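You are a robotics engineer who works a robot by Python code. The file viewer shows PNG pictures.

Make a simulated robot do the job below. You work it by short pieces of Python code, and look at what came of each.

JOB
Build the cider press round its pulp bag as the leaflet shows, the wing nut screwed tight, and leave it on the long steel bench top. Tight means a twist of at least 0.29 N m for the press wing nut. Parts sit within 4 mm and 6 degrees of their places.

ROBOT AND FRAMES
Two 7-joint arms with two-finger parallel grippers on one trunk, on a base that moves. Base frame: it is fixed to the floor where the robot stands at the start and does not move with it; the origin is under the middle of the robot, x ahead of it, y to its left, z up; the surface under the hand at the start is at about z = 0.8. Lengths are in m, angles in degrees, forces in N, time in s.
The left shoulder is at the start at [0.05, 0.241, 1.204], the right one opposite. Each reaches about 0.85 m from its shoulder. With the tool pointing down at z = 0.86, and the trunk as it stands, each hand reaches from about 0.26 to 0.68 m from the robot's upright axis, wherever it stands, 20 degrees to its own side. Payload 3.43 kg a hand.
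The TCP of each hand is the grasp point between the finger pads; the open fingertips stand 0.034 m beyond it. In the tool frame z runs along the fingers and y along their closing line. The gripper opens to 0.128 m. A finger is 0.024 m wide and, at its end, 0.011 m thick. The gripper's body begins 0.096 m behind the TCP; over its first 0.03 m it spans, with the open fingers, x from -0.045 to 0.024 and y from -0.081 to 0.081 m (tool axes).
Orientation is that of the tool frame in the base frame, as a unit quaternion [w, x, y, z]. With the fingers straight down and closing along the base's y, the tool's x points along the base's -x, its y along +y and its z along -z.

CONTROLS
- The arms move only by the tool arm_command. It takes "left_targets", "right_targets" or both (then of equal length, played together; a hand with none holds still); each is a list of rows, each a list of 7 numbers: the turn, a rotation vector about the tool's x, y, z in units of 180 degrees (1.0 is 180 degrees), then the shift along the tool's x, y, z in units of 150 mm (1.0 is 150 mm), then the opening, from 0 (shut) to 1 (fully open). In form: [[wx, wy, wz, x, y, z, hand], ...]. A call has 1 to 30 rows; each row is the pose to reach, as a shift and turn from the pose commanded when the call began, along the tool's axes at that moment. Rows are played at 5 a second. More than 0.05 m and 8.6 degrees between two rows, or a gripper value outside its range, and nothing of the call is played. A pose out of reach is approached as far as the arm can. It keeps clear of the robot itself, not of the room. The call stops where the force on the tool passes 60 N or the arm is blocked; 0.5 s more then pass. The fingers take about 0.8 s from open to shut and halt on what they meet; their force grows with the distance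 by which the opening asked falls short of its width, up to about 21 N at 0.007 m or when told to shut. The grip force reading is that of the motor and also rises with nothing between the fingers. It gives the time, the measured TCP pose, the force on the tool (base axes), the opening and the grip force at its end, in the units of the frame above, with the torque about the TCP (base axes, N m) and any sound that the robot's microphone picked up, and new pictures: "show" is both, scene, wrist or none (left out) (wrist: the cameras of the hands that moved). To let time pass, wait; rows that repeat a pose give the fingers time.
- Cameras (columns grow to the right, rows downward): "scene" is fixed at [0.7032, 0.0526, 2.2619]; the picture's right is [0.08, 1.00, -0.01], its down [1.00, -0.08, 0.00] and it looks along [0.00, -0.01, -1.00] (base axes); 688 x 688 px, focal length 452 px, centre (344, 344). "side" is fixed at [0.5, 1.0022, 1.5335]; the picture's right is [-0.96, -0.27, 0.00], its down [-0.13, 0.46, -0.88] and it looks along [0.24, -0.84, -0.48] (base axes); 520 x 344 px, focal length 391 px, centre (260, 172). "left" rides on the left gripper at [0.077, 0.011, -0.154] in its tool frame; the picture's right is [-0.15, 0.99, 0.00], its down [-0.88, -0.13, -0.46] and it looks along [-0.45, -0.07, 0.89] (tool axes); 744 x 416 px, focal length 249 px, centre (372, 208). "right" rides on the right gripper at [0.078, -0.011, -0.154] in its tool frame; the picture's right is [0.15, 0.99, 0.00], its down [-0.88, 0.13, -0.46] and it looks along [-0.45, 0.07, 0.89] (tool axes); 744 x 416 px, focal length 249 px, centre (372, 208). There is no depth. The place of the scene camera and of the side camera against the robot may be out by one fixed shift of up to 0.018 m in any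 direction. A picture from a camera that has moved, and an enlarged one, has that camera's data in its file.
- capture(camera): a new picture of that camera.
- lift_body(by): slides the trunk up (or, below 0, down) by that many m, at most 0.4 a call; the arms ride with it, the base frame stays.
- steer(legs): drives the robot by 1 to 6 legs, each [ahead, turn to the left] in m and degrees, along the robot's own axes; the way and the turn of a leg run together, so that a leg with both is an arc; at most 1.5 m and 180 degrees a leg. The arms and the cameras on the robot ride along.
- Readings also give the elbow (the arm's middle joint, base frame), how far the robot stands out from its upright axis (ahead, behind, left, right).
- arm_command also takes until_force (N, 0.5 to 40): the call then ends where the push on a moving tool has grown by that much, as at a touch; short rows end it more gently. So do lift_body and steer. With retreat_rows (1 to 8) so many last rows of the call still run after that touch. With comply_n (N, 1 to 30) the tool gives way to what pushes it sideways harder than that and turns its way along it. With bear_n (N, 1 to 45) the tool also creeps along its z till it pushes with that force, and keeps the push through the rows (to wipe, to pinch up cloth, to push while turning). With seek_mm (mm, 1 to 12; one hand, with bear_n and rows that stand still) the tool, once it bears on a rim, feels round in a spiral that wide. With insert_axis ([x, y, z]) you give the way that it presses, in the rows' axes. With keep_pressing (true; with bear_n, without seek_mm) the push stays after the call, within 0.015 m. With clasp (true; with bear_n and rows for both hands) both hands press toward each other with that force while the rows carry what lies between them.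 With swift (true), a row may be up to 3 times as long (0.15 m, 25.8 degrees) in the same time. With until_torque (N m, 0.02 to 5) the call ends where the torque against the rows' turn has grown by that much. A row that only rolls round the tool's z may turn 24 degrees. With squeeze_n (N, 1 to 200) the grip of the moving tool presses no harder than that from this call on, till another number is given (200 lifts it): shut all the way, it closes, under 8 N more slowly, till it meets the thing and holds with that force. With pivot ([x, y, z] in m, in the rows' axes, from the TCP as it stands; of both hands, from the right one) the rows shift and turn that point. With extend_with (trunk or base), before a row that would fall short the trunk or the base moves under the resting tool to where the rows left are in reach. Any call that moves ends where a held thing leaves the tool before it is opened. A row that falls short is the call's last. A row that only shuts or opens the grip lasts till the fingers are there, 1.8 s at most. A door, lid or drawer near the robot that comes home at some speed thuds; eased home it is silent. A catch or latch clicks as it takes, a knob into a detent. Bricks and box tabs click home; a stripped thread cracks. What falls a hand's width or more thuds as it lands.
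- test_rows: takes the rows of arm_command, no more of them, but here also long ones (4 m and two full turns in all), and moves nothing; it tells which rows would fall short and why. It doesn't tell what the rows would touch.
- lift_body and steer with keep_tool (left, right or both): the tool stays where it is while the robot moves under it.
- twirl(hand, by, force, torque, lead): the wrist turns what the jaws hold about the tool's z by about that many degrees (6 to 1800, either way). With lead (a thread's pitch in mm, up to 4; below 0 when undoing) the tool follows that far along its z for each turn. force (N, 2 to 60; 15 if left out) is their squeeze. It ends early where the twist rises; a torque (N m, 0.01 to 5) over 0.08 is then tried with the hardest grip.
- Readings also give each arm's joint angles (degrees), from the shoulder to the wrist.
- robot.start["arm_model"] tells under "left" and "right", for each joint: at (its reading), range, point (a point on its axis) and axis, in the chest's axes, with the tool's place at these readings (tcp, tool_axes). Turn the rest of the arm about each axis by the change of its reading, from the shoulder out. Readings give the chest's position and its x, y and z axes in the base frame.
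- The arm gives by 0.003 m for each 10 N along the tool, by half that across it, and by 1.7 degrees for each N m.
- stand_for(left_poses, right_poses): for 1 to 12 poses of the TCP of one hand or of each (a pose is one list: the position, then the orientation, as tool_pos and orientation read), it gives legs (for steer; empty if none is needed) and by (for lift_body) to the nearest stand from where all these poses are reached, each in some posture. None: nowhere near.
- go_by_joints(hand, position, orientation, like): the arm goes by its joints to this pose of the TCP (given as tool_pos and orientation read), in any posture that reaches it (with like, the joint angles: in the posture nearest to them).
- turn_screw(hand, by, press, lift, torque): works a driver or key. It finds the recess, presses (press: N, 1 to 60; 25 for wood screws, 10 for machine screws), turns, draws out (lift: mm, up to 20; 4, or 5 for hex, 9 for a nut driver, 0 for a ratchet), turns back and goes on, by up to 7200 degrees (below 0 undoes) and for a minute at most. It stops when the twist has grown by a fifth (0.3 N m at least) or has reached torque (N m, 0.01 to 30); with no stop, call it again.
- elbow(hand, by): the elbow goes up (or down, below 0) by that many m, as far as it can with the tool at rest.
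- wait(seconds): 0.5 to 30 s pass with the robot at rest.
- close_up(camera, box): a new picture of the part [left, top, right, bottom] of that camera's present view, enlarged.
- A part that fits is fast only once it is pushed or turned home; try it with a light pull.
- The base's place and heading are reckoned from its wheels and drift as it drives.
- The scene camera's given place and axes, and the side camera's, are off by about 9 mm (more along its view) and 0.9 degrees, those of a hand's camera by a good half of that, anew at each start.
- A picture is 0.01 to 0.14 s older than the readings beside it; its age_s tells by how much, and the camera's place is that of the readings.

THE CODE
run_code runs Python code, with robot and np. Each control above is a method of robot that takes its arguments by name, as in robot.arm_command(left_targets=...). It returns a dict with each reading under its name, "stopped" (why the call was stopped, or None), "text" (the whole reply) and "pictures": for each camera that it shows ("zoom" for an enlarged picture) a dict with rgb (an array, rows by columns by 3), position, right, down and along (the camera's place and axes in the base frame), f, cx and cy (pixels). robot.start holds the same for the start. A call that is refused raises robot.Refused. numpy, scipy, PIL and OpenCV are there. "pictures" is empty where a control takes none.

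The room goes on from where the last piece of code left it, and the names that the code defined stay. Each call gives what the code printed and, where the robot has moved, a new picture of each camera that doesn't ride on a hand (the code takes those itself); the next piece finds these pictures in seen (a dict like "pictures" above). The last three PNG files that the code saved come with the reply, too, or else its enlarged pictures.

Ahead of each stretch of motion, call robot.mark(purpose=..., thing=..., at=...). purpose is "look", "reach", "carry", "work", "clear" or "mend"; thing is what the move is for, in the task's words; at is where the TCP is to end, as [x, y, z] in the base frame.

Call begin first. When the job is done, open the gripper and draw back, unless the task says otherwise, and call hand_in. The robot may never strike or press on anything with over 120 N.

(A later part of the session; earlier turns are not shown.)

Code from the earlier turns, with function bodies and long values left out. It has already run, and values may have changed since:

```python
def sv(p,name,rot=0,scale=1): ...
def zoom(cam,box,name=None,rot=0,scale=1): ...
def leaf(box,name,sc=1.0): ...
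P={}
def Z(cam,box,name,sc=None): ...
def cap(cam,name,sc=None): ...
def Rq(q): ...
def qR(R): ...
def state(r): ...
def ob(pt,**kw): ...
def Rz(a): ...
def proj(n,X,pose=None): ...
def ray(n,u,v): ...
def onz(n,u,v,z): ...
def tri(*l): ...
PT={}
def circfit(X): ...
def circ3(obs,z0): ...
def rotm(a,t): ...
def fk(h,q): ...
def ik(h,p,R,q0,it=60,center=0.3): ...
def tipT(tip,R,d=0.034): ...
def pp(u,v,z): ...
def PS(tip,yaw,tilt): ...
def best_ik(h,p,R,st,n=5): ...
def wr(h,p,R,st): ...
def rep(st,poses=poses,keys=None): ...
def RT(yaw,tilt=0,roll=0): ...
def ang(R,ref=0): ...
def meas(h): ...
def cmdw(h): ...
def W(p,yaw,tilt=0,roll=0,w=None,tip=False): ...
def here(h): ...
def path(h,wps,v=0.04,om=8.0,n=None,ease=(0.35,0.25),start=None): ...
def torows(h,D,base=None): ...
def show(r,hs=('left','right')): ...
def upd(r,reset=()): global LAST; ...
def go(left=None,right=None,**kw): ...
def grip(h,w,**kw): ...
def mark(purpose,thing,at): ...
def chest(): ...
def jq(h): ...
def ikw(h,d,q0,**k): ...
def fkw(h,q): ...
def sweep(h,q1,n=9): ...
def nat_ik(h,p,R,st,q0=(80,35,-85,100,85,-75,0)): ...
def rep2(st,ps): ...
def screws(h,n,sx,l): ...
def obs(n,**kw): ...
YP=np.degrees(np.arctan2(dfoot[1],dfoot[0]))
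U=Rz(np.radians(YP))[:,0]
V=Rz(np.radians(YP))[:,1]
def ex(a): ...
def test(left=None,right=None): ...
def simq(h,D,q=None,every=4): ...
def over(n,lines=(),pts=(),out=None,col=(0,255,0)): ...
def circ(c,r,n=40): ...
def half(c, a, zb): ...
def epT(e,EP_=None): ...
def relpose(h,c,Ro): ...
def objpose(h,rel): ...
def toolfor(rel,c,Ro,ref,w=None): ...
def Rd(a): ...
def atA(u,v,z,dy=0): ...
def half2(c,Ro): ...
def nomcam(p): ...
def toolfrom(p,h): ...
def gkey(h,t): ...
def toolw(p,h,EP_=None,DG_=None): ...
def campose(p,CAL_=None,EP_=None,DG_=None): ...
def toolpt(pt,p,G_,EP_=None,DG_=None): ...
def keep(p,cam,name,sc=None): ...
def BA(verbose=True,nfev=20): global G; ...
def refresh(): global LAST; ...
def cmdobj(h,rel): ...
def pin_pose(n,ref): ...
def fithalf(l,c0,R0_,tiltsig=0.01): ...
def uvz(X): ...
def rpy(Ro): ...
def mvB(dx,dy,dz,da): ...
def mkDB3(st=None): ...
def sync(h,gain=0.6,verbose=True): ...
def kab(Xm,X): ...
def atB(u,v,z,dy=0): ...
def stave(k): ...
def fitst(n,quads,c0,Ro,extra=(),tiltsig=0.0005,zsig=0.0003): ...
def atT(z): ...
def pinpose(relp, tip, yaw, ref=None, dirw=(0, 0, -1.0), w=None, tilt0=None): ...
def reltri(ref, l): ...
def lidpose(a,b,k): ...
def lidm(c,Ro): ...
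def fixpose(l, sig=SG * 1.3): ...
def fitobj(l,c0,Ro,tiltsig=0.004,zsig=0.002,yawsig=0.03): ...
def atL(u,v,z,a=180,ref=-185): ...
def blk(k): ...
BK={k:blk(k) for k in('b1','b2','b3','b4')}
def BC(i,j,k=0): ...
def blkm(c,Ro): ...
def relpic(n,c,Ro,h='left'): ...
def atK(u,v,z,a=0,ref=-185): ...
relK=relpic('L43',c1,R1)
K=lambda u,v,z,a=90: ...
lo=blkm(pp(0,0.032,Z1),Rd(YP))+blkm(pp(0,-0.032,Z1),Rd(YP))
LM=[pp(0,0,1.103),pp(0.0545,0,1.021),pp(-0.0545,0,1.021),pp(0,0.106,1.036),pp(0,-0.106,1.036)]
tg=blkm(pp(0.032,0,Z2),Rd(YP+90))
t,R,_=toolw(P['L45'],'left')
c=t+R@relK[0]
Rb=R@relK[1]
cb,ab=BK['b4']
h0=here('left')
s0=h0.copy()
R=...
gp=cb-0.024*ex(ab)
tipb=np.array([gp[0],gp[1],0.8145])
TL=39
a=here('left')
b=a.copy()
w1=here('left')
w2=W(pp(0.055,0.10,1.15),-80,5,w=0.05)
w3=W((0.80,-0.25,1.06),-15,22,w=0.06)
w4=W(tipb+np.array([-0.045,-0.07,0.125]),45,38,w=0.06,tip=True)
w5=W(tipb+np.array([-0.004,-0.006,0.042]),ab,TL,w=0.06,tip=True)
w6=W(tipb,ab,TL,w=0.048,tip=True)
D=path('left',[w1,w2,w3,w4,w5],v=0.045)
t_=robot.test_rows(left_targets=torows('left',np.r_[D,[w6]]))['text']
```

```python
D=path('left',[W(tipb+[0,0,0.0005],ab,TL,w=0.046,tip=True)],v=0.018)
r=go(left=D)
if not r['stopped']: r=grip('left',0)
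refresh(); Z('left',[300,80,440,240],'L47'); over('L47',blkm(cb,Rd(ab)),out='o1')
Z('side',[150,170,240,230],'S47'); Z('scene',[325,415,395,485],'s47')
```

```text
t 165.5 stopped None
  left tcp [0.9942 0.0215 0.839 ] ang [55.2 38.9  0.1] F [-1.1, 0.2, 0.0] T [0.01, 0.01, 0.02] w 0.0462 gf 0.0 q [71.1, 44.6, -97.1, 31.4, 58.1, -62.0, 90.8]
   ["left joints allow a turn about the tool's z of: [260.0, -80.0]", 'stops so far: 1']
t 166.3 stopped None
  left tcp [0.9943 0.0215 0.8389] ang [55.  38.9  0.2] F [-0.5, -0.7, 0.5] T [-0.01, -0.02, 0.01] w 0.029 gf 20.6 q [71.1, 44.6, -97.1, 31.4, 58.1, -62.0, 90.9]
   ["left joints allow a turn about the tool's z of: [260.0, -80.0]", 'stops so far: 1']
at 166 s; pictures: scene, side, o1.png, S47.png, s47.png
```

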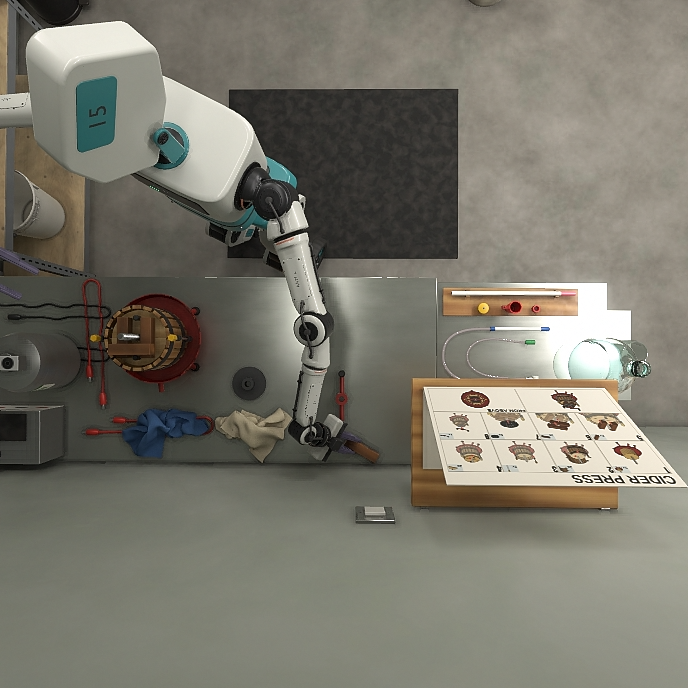

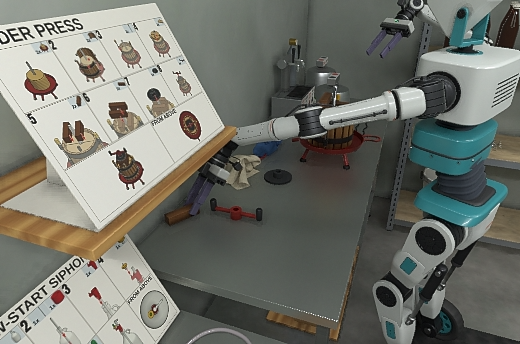

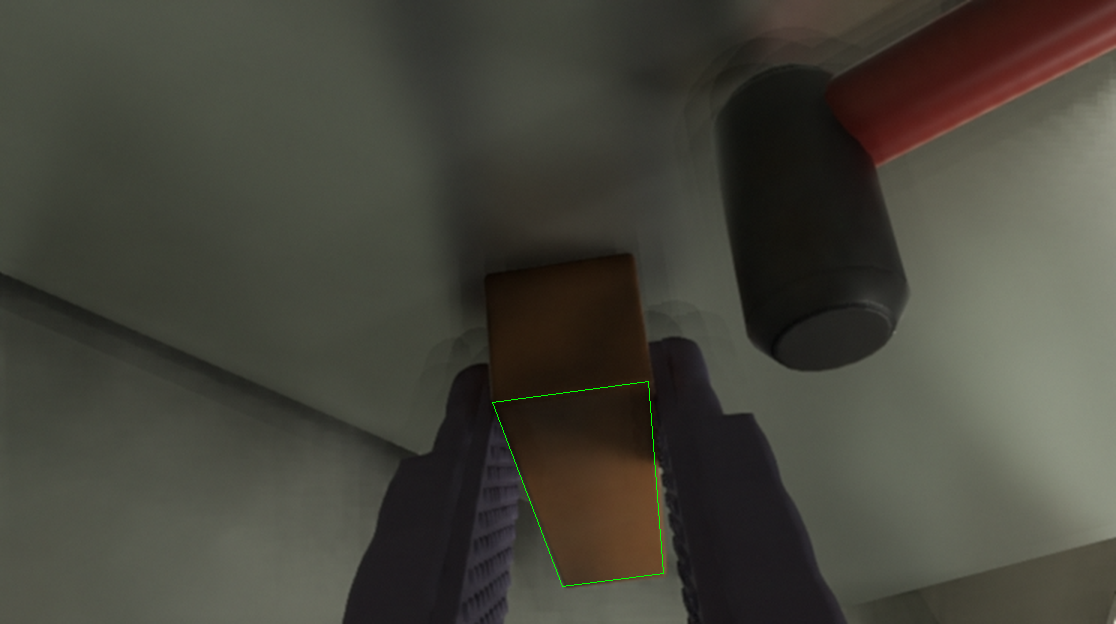

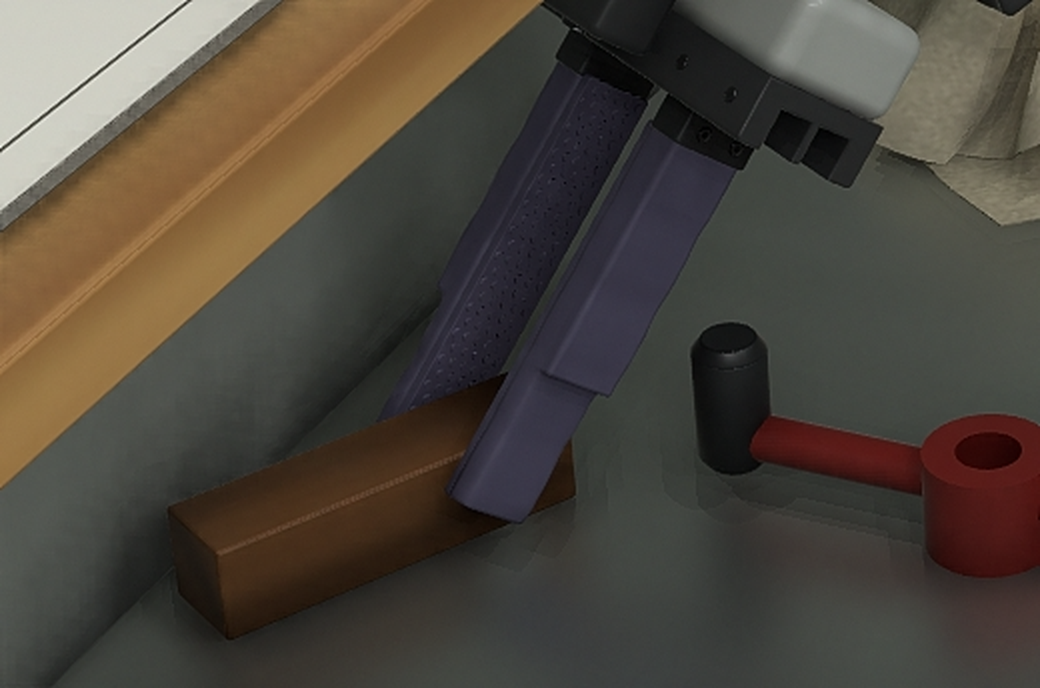

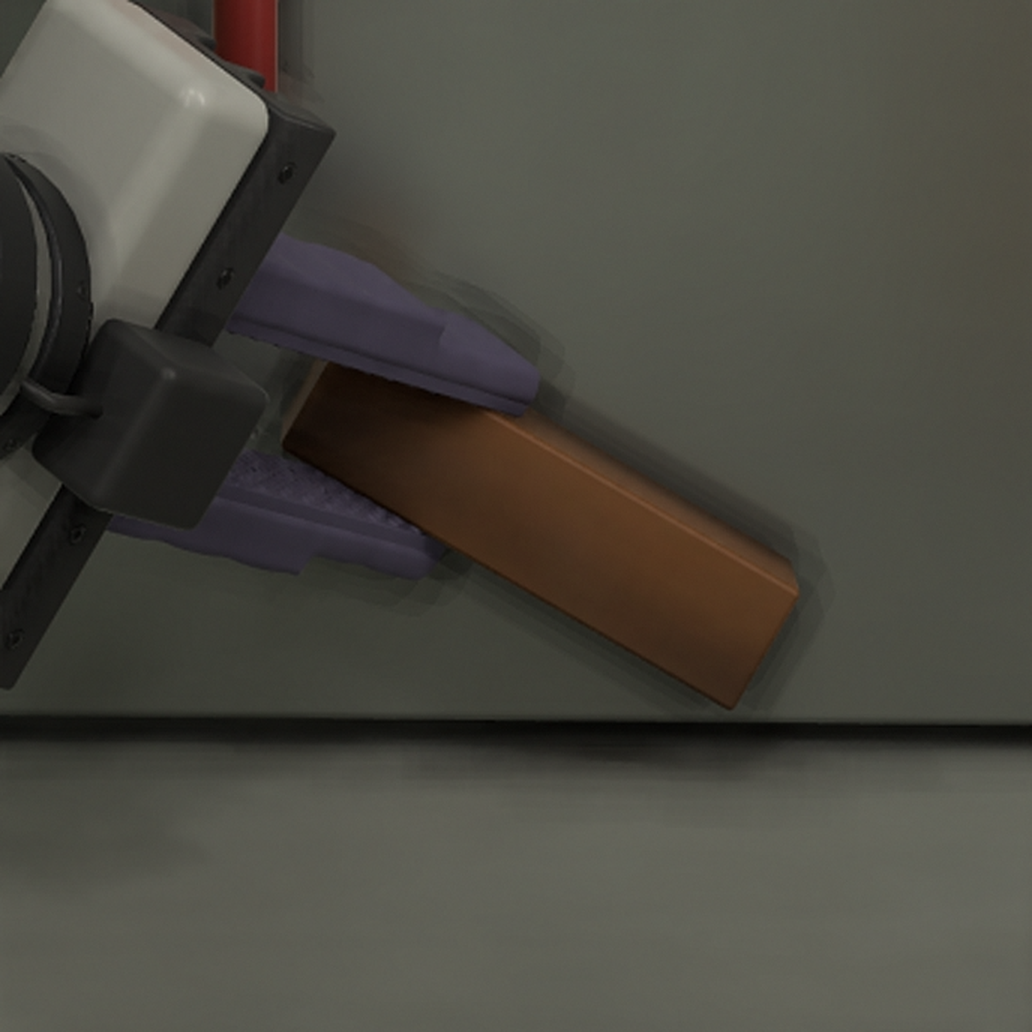

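```python
c1,R1=fitobj([('L47',BC(-1,-1,1),485,274),('L47',BC(-1,1,1),633,254),('L47',BC(1,-1),563,586),('L47',BC(1,1),664,573)],cb,Rd(ab),zsig=0.001,tiltsig=0.002)
relK=relpic('L47',c1,R1); print(c1,relK)
Z2=1.0552
h0=here('left'); w1=h0.copy(); w1[:3]+=[-0.008,-0.004,0.05]
K=lambda u,v,z,a=-90: atK(u,v,z,a=a,ref=-95)
w2=W((0.90,-0.07,1.0),35,39,w=0)
w3=W((0.74,-0.215,1.10),-30,39,w=0)
D=path('left',[w1,w2,w3,K(-0.01,0.19,1.105,-72),K(-0.04,0.10,1.095,-89),K(-0.038,0.02,1.083),K(-0.033,0,Z2+0.016)],v=0.04)
print(len(D)); simq('left',D,every=2); test(left=D)
for d in D:
    R=RT(*d[3:6]); c=d[:3]+R@relK[0]; e=c+R@relK[1]@BC(1,0,1); print(np.round(uvz(c),3),'far end',np.round(e,3),np.round(uvz(e)[:2],3),'cam',np.round(d[:3]+R@[0.077,0.011,-0.154],3),round(d[3],1))
```

```text
res [ 0.2  0.6 -0.1 -0.6  0.2 -0.5 -0.3  0.4] shift [-0.8 -0.7  0.2] [ 0.    0.   -0.11]
[1.0178 0.058  0.8285] (array([-0.0273, -0.0002,  0.0363]), array([[-0.7774, -0.0013, -0.6291],
       [-0.0024,  1.    ,  0.001 ],
       [ 0.6291,  0.0023, -0.7774]]))
27
0 [0.991 0.021 0.855] [ 71  48 -91  37  52 -66  91] 0.0 [ 0.63 -0.02  1.14]
2 [0.974 0.008 0.918] [ 73  57 -83  57  46 -78  93] 0.0 [0.62 0.02 1.16]
4 [ 0.933 -0.036  0.97 ] [ 76  66 -81  81  46 -87  93] 0.0 [0.61 0.06 1.18]
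6 [ 0.886 -0.084  1.012] [ 79  72 -80 100  48 -91  90] 0.0 [0.59 0.09 1.19]
8 [ 0.844 -0.124  1.047] [ 83  77 -78 114  52 -90  82] 0.0 [0.57 0.11 1.2 ]
10 [ 0.807 -0.157  1.072] [ 85  81 -75 123  57 -86  72] 0.0 [0.56 0.13 1.21]
12 [ 0.771 -0.189  1.09 ] [ 86  84 -72 129  65 -81  60] 0.0 [0.55 0.14 1.21]
14 [ 0.732 -0.221  1.102] [ 85  86 -68 133  73 -76  48] 0.0 [0.54 0.14 1.22]
16 [ 0.686 -0.248  1.109] [ 85  87 -65 137  83 -71  35] 0.0 [0.53 0.15 1.22]
18 [ 0.64  -0.277  1.115] [ 84  85 -63 138  92 -68  22] 0.0 [0.54 0.14 1.22]
20 [ 0.608 -0.321  1.115] [ 84  77 -62 135  97 -68  11] 0.0 [0.57 0.11 1.21]
22 [ 0.59  -0.393  1.106] [ 83  61 -65 127  96 -68   5] 0.0 [0.62 0.04 1.2 ]
24 [ 0.587 -0.465  1.096] [ 84  47 -70 119  88 -68   9] 0.0 [ 0.64 -0.03  1.2 ]
26 [ 0.59  -0.493  1.082] [ 83  42 -72 114  85 -66   9] 0.0 [ 0.65 -0.06  1.19]
every row is in reach
[0.348 0.627 0.844] far end [1.049 0.103 0.816] [0.376 0.675] cam [ 0.893 -0.101  0.926] 55.1
[0.343 0.625 0.872] far end [1.044 0.1   0.843] [0.371 0.672] cam [ 0.888 -0.104  0.954] 55.1
[0.332 0.612 0.907] far end [1.033 0.088 0.879] [0.361 0.659] cam [ 0.872 -0.112  0.989] 53.7
[0.317 0.589 0.935] far end [1.019 0.063 0.907] [0.349 0.634] cam [ 0.844 -0.124  1.018] 49.6
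[0.301 0.561 0.959] far end [1.004 0.033 0.931] [0.337 0.603] cam [ 0.813 -0.137  1.041] 44.1
[0.283 0.531 0.98 ] far end [0.989 0.001 0.952] [0.324 0.569] cam [ 0.779 -0.148  1.063] 37.8
[0.265 0.501 1.001] far end [ 0.972 -0.033  0.973] [0.31  0.533] cam [ 0.745 -0.154  1.083] 30.6
[0.247 0.473 1.02 ] far end [ 0.956 -0.067  0.992] [0.297 0.498] cam [ 0.715 -0.155  1.102] 22.6
[0.232 0.447 1.036] far end [ 0.94  -0.099  1.007] [0.284 0.465] cam [ 0.689 -0.153  1.118] 14.7
[0.216 0.423 1.049] far end [ 0.924 -0.13   1.021] [0.27  0.433] cam [ 0.668 -0.149  1.131] 6.7
[0.2   0.399 1.061] far end [ 0.907 -0.16   1.033] [0.256 0.402] cam [ 0.651 -0.143  1.143] -1.2
[0.184 0.375 1.071] far end [ 0.888 -0.19   1.043] [0.239 0.371] cam [ 0.636 -0.137  1.153] -9.2
[0.166 0.352 1.079] far end [ 0.866 -0.219  1.051] [0.22 0.34] cam [ 0.625 -0.132  1.162] -17.1
[0.147 0.329 1.086] far end [ 0.842 -0.247  1.058] [0.199 0.31 ] cam [ 0.615 -0.128  1.168] -25.1
[0.125 0.306 1.091] far end [ 0.815 -0.276  1.062] [0.174 0.279] cam [ 0.607 -0.126  1.173] -33.0
[0.1   0.285 1.095] far end [ 0.784 -0.301  1.066] [0.145 0.252] cam [ 0.598 -0.124  1.177] -41.0
[0.074 0.265 1.098] far end [ 0.751 -0.323  1.07 ] [0.114 0.226] cam [ 0.591 -0.123  1.181] -49.0
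[0.047 0.246 1.101] far end [ 0.716 -0.345  1.073] [0.081 0.202] cam [ 0.586 -0.124  1.184] -56.9
[0.022 0.225 1.104] far end [ 0.683 -0.367  1.075] [0.049 0.177] cam [ 0.584 -0.13   1.186] -64.9
[-0.001  0.202  1.105] far end [ 0.651 -0.391  1.077] [0.02  0.151] cam [ 0.586 -0.143  1.187] -72.8
[-0.019  0.175  1.104] far end [ 0.624 -0.419  1.076] [-0.005  0.121] cam [ 0.594 -0.164  1.187] -80.8
[-0.033  0.14   1.1  ] far end [ 0.599 -0.453  1.072] [-0.027  0.085] cam [ 0.605 -0.197  1.183] -88.7
[-0.04   0.1    1.095] far end [ 0.584 -0.492  1.067] [-0.039  0.045] cam [ 0.611 -0.237  1.177] -93.6
[-0.04   0.061  1.09 ] far end [ 0.58  -0.531  1.062] [-0.04   0.006] cam [ 0.61  -0.276  1.173] -94.3
[-0.039  0.028  1.085] far end [ 0.579 -0.564  1.057] [-0.039 -0.028] cam [ 0.61  -0.31   1.167] -94.6
[-0.035  0.008  1.077] far end [ 0.58  -0.584  1.048] [-0.035 -0.048] cam [ 0.611 -0.33   1.159] -94.6
[-0.033 -0.     1.071] far end [ 0.582 -0.592  1.043] [-0.033 -0.055] cam [ 0.613 -0.338  1.154] -94.6
at 166 s; pictures: scene, side
```

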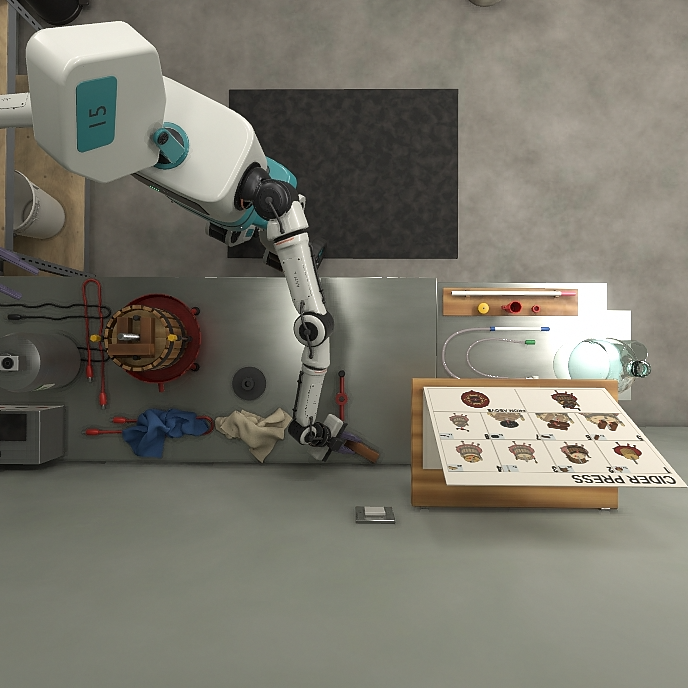

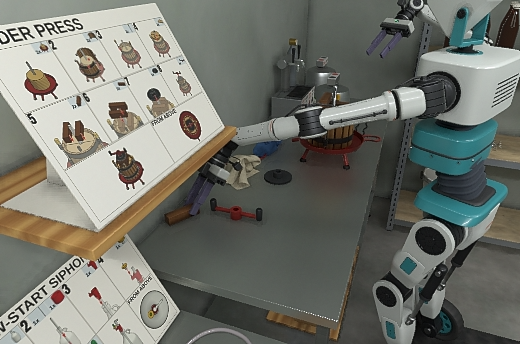

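```python
mark('carry','second upper block',K(-0.032,0,Z2))
r=go(left=D)
sync('left')
Z('right',[315,70,435,185],'R48'); pin_pose('R48','R27')
Z('side',[305,85,360,125],'S48')
Z('left',[260,60,480,260],'L48')
c,R=objpose('left',relK); print(uvz(c), rpy(R))
tg=blkm(pp(-0.032,0,c[2]),Rd(YP+90))+blkm(pp(0.032,0,Z2),Rd(YP+90))
over('R48',tg,out='o1'); over('S48',tg,out='o2'); over('L48',blkm(c,R)+lo+tg[1:],pts=LM,out='o3')
```

```text
t 172.2 stopped None
  left tcp [ 0.5928 -0.4916  1.0808] ang [-94.2  38.9  -0.1] F [-0.3, -0.3, -0.9] T [-0.01, 0.0, -0.01] w 0.029 gf 21.0 q [99.9, 43.6, -91.2, 114.1, 92.9, -53.7, 9.6]
   ["left joints allow a turn about the tool's z of: [180.0, -160.0]", 'stops so far: 1']
sync left [ 0.1  1.4 -0.5] [0.03 0.22 0.16]
[-0.0329  0.0014  1.0707] [-94.5028   0.0096  -0.2171]
at 172 s; pictures: scene, side, o1.png, o2.png, o3.png
```

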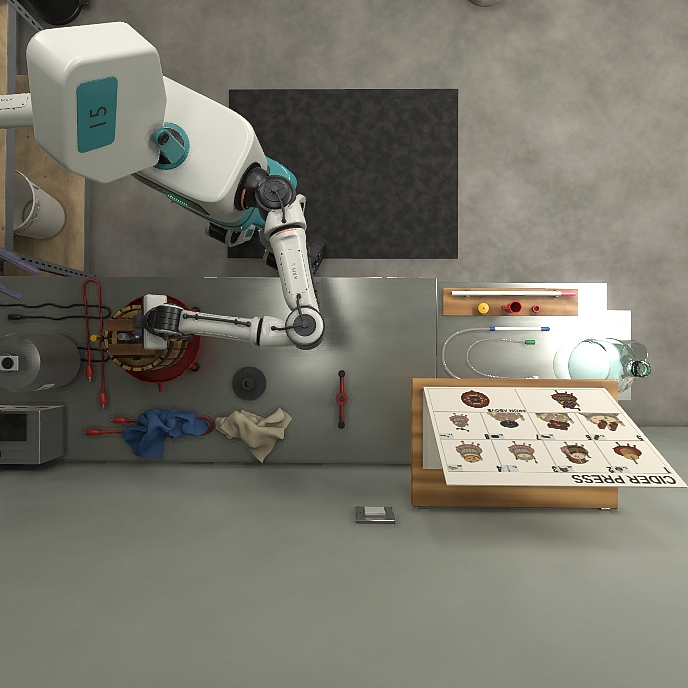

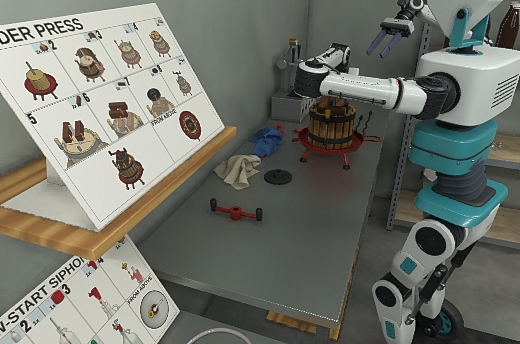

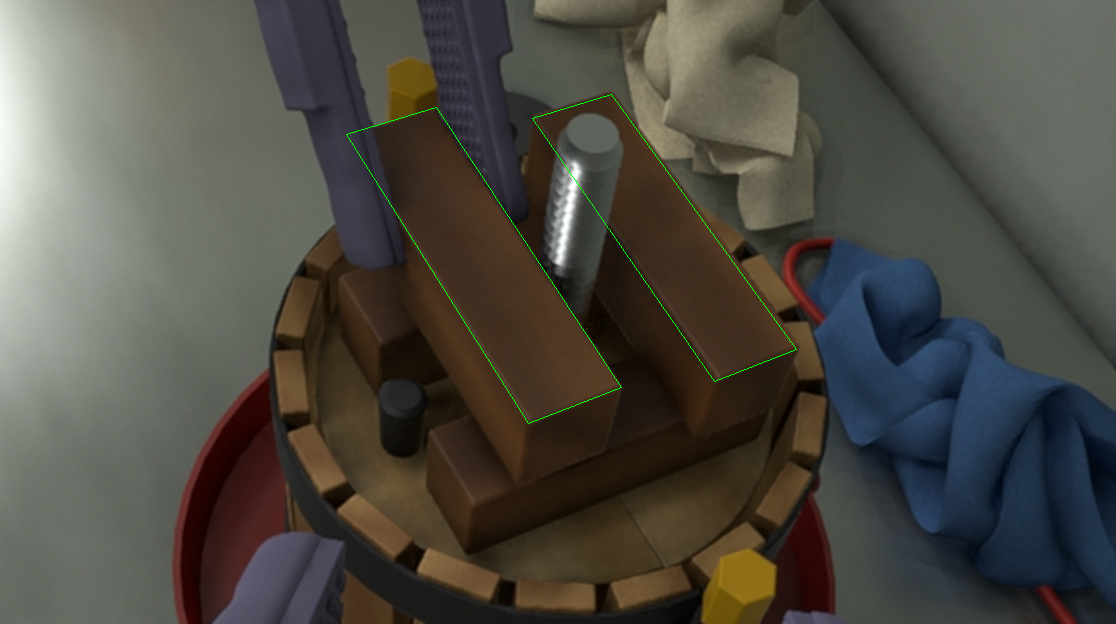

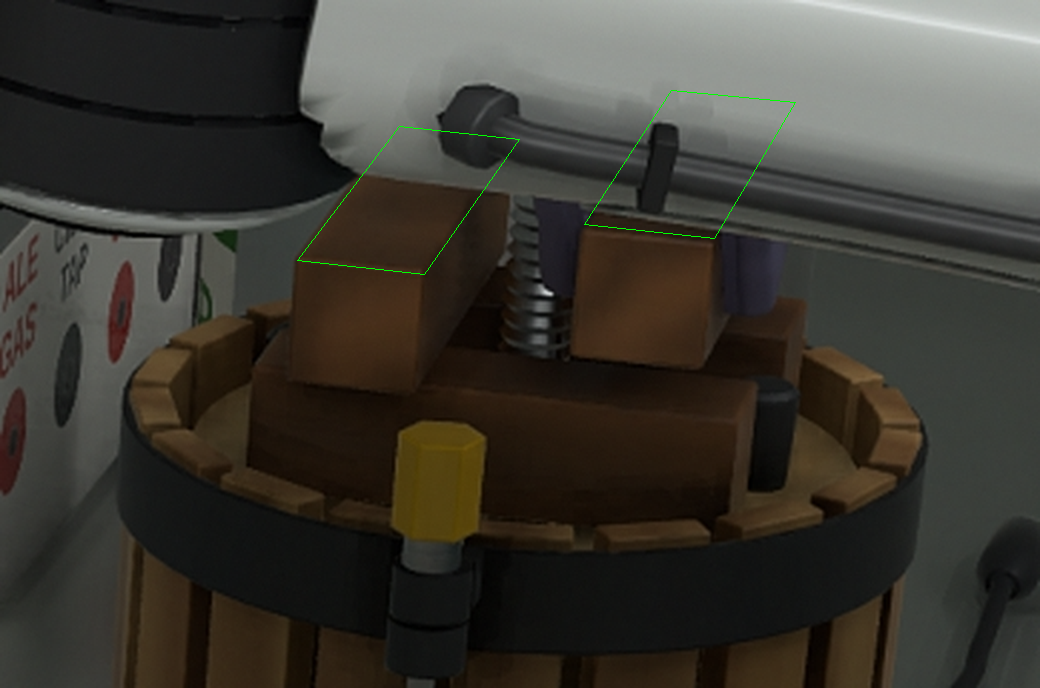

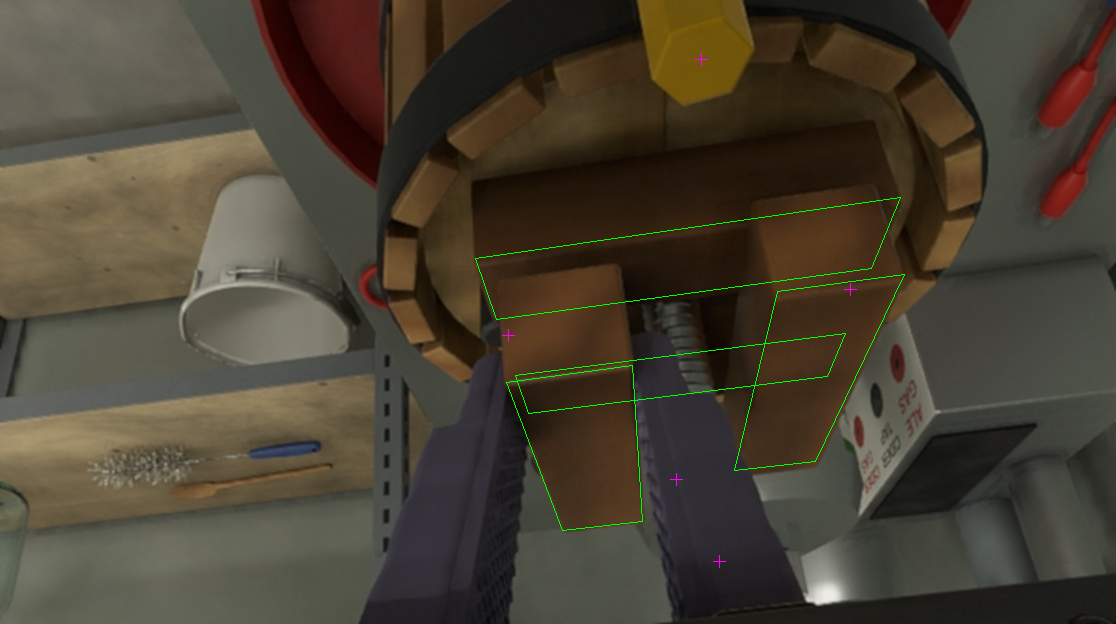

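```python
D=path('left',[K(-0.0326,0.0,Z2+0.008),K(-0.0326,0.0,Z2-0.005)],v=0.007)
r=go(left=D,until_force=2.5)
refresh(); c,R=objpose('left',relK); print(uvz(c), rpy(R))
Z('right',[315,70,435,185],'R49'); pin_pose('R49','R27')
Z('side',[305,85,360,125],'S49')
Z('scene',[95,295,185,385],'s49')
tg=blkm(pp(-0.032,0,Z2),Rd(YP+90))+blkm(pp(0.032,0,Z2),Rd(YP+90))
over('R49',tg,out='o1'); over('S49',tg,out='o2'); over('s49',tg,out='o3')
```

```text
off by 0.0081
t 173.7 stopped stopped in row 5 (left hand): the force on the tool changed by as much as was asked; the commanded pose now lies on the row's line, as far along as the tool got
  left tcp [ 0.5924 -0.4949  1.0689] ang [-94.3  38.8  -0. ] F [-0.1, 0.5, -0.2] T [-0.01, -0.04, 0.02] w 0.029 gf 20.8 q [98.3, 43.6, -91.9, 114.3, 90.9, -52.5, 9.8]
   ["left joints allow a turn about the tool's z of: [180.0, -160.0]", 'stops so far: 1', "stopped in row 5 (left hand): the force on the tool changed by as much as was asked; the commanded pose now lies on the row's line, as far along as the tool got"]
[-0.0295  0.0006  1.0569] [-94.4452  -0.0226  -0.0674]
at 174 s; pictures: scene, side, o1.png, o2.png, o3.png
```

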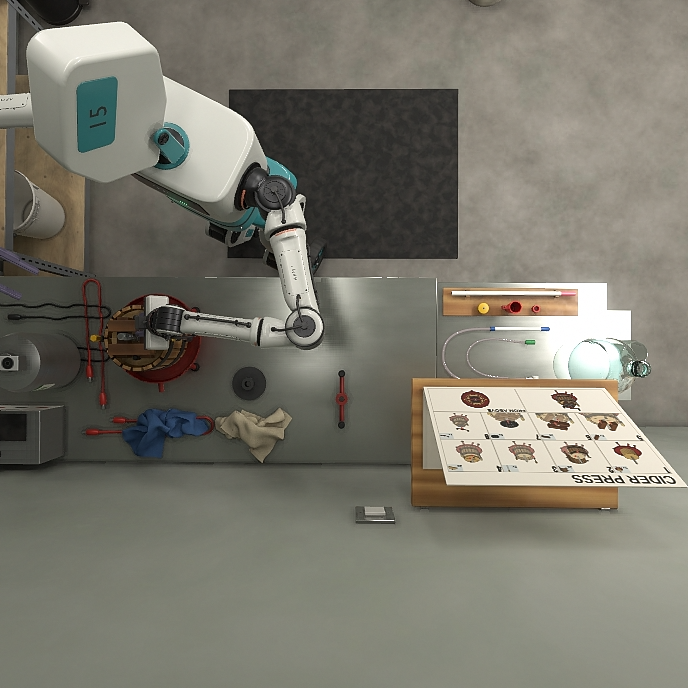

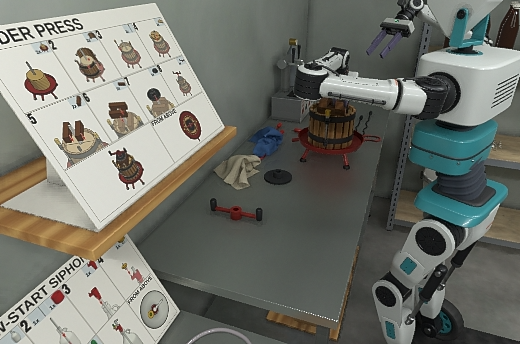

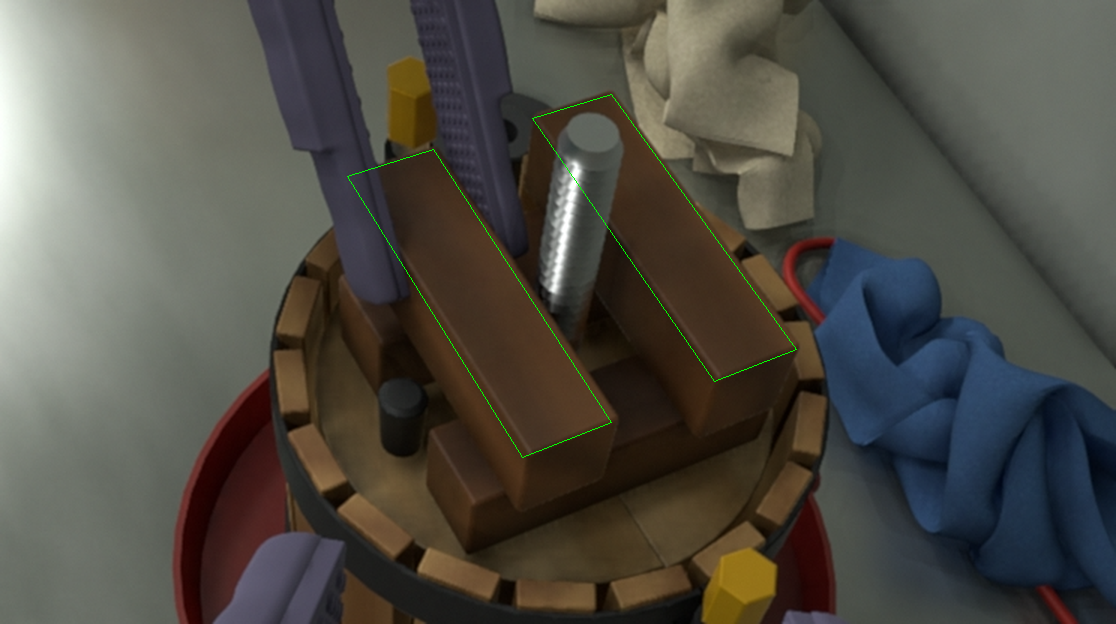

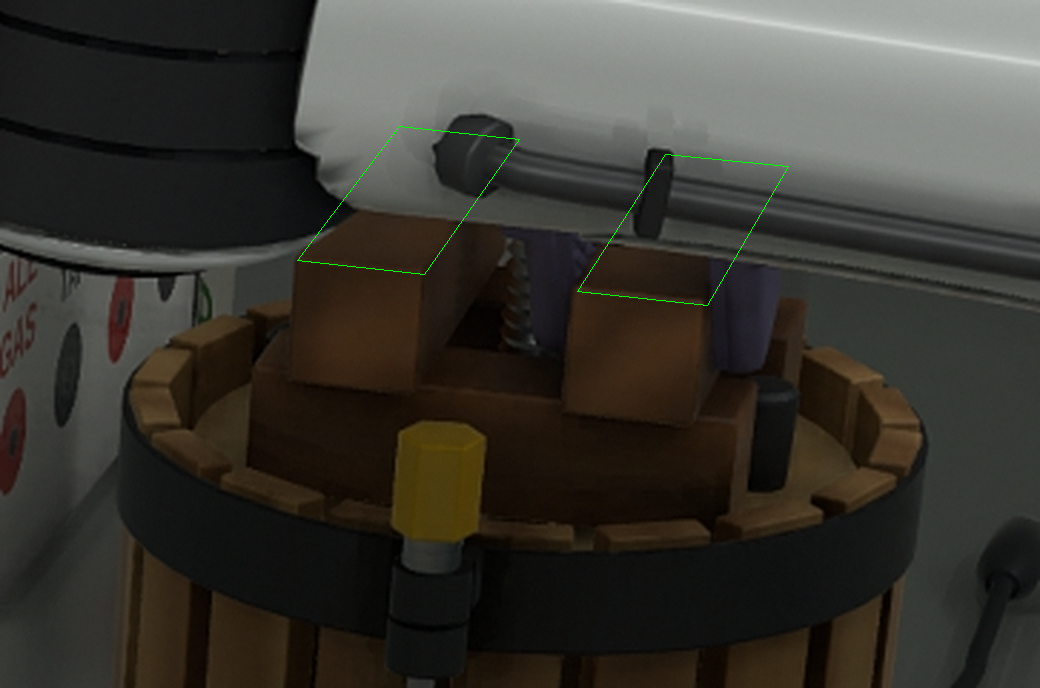

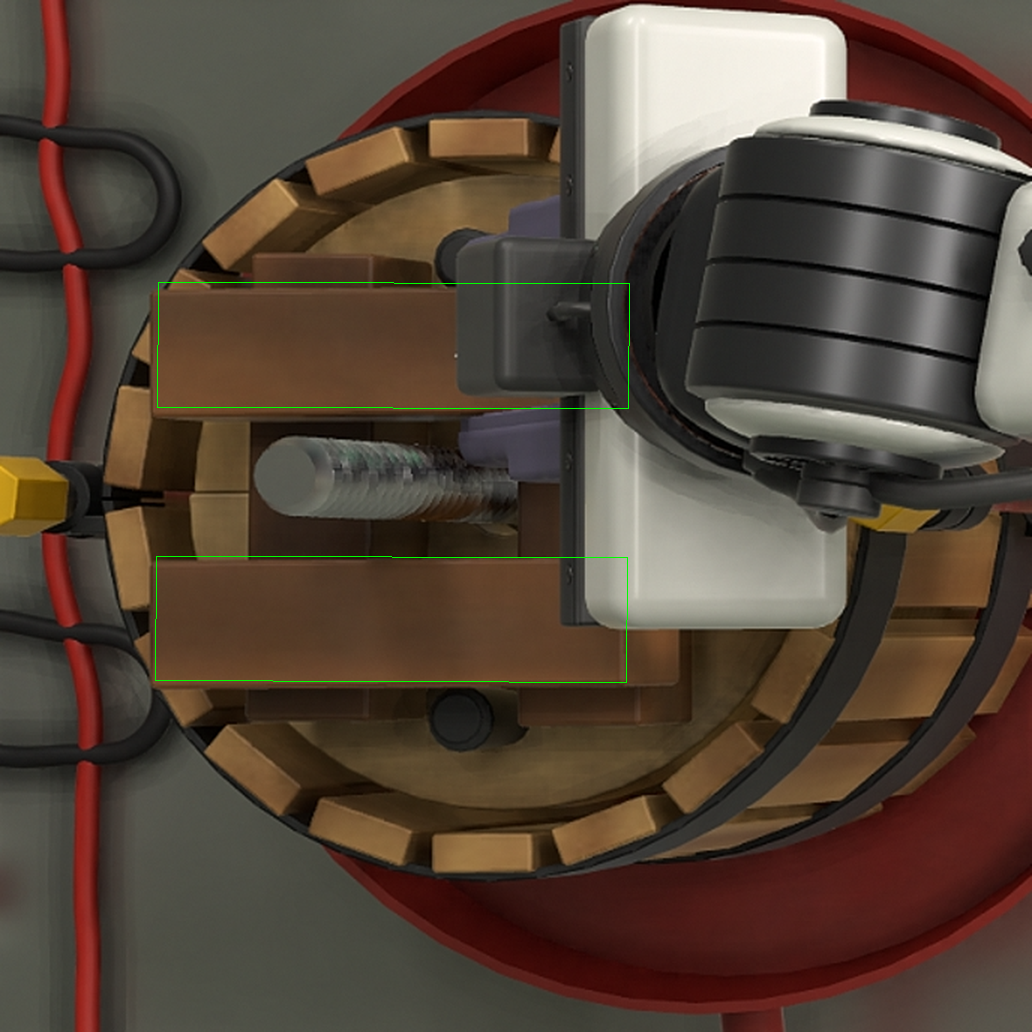

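```python
Z('side',[255,162,300,192],'Sd'); Z('scene',[224,358,274,408],'sd')
dc=np.array(PT['disc']); print(dc,PT['nut'])
def ring(c,r,z): 
    a=np.linspace(0,2*np.pi,73); return np.c_[c[0]+r*np.cos(a),c[1]+r*np.sin(a),np.full(73,z)]
L=[ring(dc,0.054,0.8005),ring(dc,0.054,0.8085),ring(dc,0.01935,dc[2]),ring(dc,0.0098,dc[2]),ring(dc,0.01935,0.8085)]
over('Sd',L,out='o1'); over('sd',L,out='o2'); Z('side',[200,190,270,235],'Sn')
```

```text
[ 0.7832 -0.2854  0.8268] [0.8533 0.0086 0.829 ]
at 174 s; pictures: o1.png, o2.png, Sn.png
```

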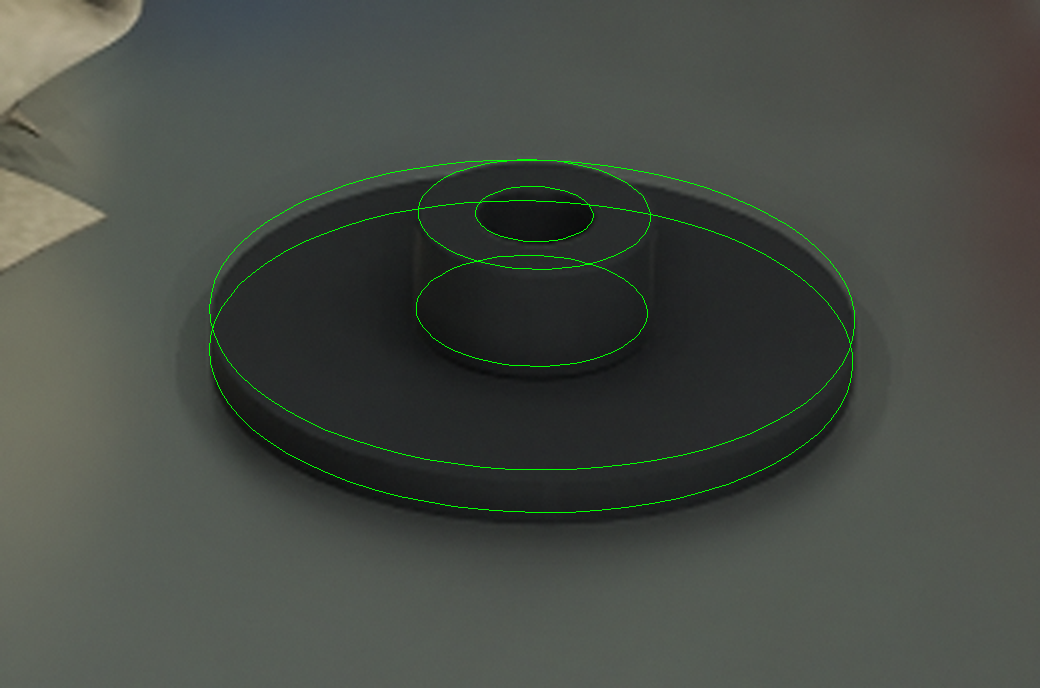

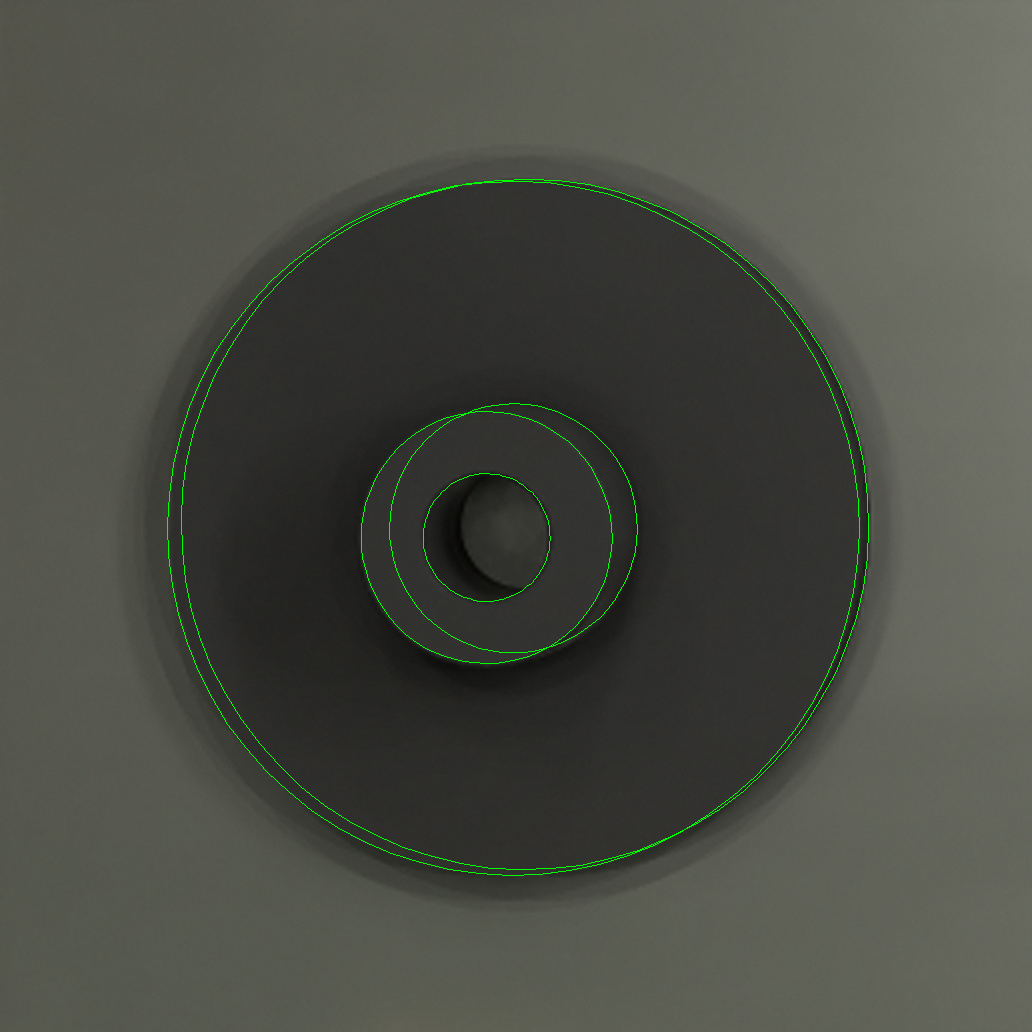

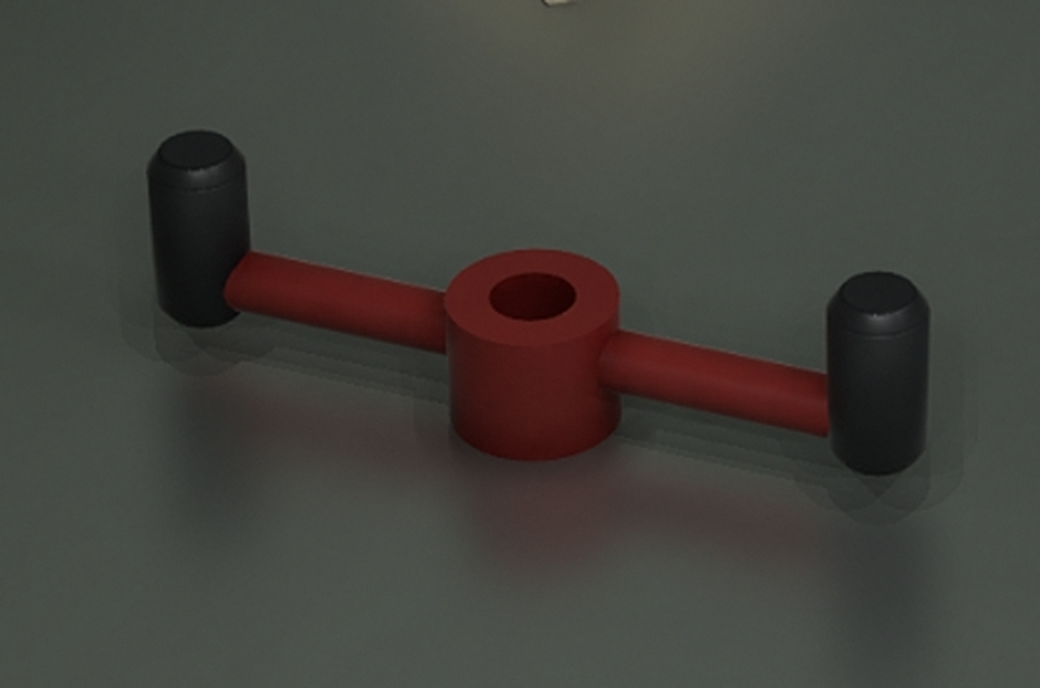

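```python
a=here('left'); a[:3]-=0.0013*U; a[2]-=0.0004
b=a.copy(); b[6]=0.039/0.128
mark('clear','second upper block',a[:3]+0.025*V+[0,0,0.045])
r=go(left=[a,b])
w1=here('left'); w1[:3]+=0.022*V+np.array([0,0,0.045])
w2=W(pp(0.04,0.16,1.115),-80,25,w=0.055)
w3=W((dc[0]-0.012,dc[1]-0.004,0.98),-58,6,w=0.064)
w4=W((dc[0],dc[1],0.848),-52,0,w=0.064,tip=True)
D=path('left',[w1,w2,w3,w4],v=0.04)
t_=robot.test_rows(left_targets=torows('left',D))['text']; print(len(D),t_)
for d in D:
    R=RT(*d[3:6]); print(np.round(uvz(d[:3]+0.034*R[:,2]),3),np.round(d[3:5]))
```

```text
t 174.6 stopped None
  left tcp [ 0.5922 -0.494   1.0684] ang [-94.7  38.9   0. ] F [-0.1, -0.2, 0.2] T [0.01, 0.02, 0.01] w 0.0393 gf 0.1 q [98.2, 43.6, -91.8, 114.3, 91.2, -52.5, 9.2]
   ["left joints allow a turn about the tool's z of: [180.0, -160.0]", 'stops so far: 1']
15 every row is in reach
[-0.032  0.025  1.055] [-94.  39.]
[-0.032  0.034  1.079] [-94.  39.]
[-0.021  0.067  1.087] [-92.  37.]
[0.003 0.098 1.086] [-88.  33.]
[0.029 0.129 1.085] [-83.  28.]
[0.054 0.16  1.082] [-78.  23.]
[0.076 0.188 1.065] [-73.  19.]
[0.094 0.212 1.041] [-69.  15.]
[0.11  0.232 1.012] [-65.  12.]
[0.124 0.249 0.981] [-61.   9.]
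[0.133 0.259 0.946] [-58.   6.]
[0.139 0.263 0.909] [-55.   3.]
[0.142 0.266 0.878] [-53.   1.]
[0.143 0.267 0.857] [-52.   0.]
[0.143 0.267 0.848] [-52.  -0.]
at 175 s; pictures: scene, side
```

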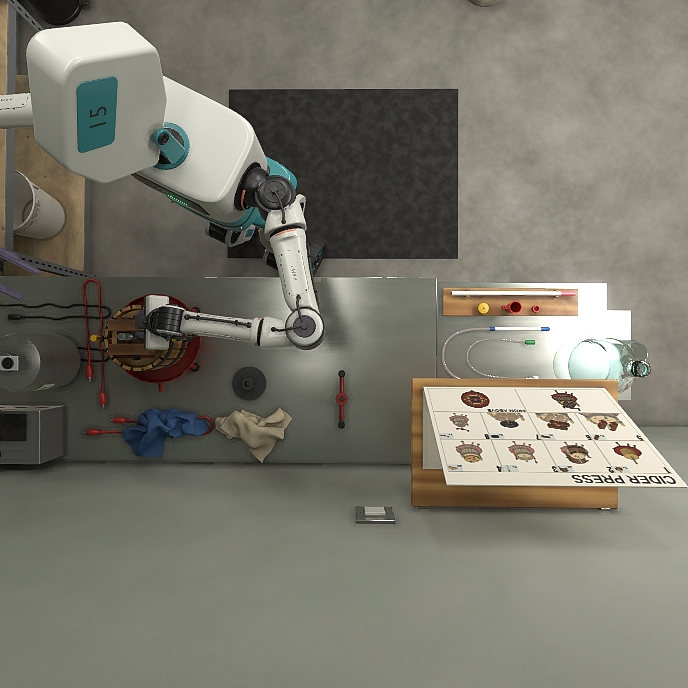

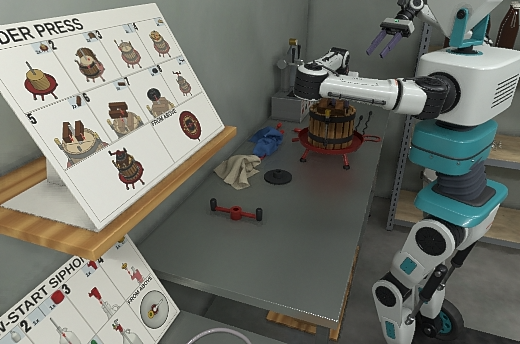

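```python
mark('reach','pressure disc',(dc[0],dc[1],0.8445))
r=go(left=D); sync('left')
Z('right',[315,70,435,185],'R50'); pin_pose('R50','R27')
Z('scene',[95,295,185,385],'s50')
Z('left',[280,70,460,230],'L50')
over('R50',tg,out='o1'); over('s50',tg+lo,out='o2'); over('L50',L,out='o3')
```

```text
t 178.2 stopped None
  left tcp [ 0.7842 -0.2872  0.8798] ang [-52.3   0.1  -0.1] F [0.1, -0.3, -0.8] T [0.03, -0.02, -0.01] w 0.0632 gf 0.0 q [89.1, 46.5, -106.1, 80.8, 92.0, -73.3, 13.2]
   ["left joints allow a turn about the tool's z of: [180.0, -160.0]", 'stops so far: 1']
sync left [ 0.5 -2.  -2.1] [-0.17 -0.11 -0.35]
at 178 s; pictures: scene, side, o1.png, o2.png, o3.png
```

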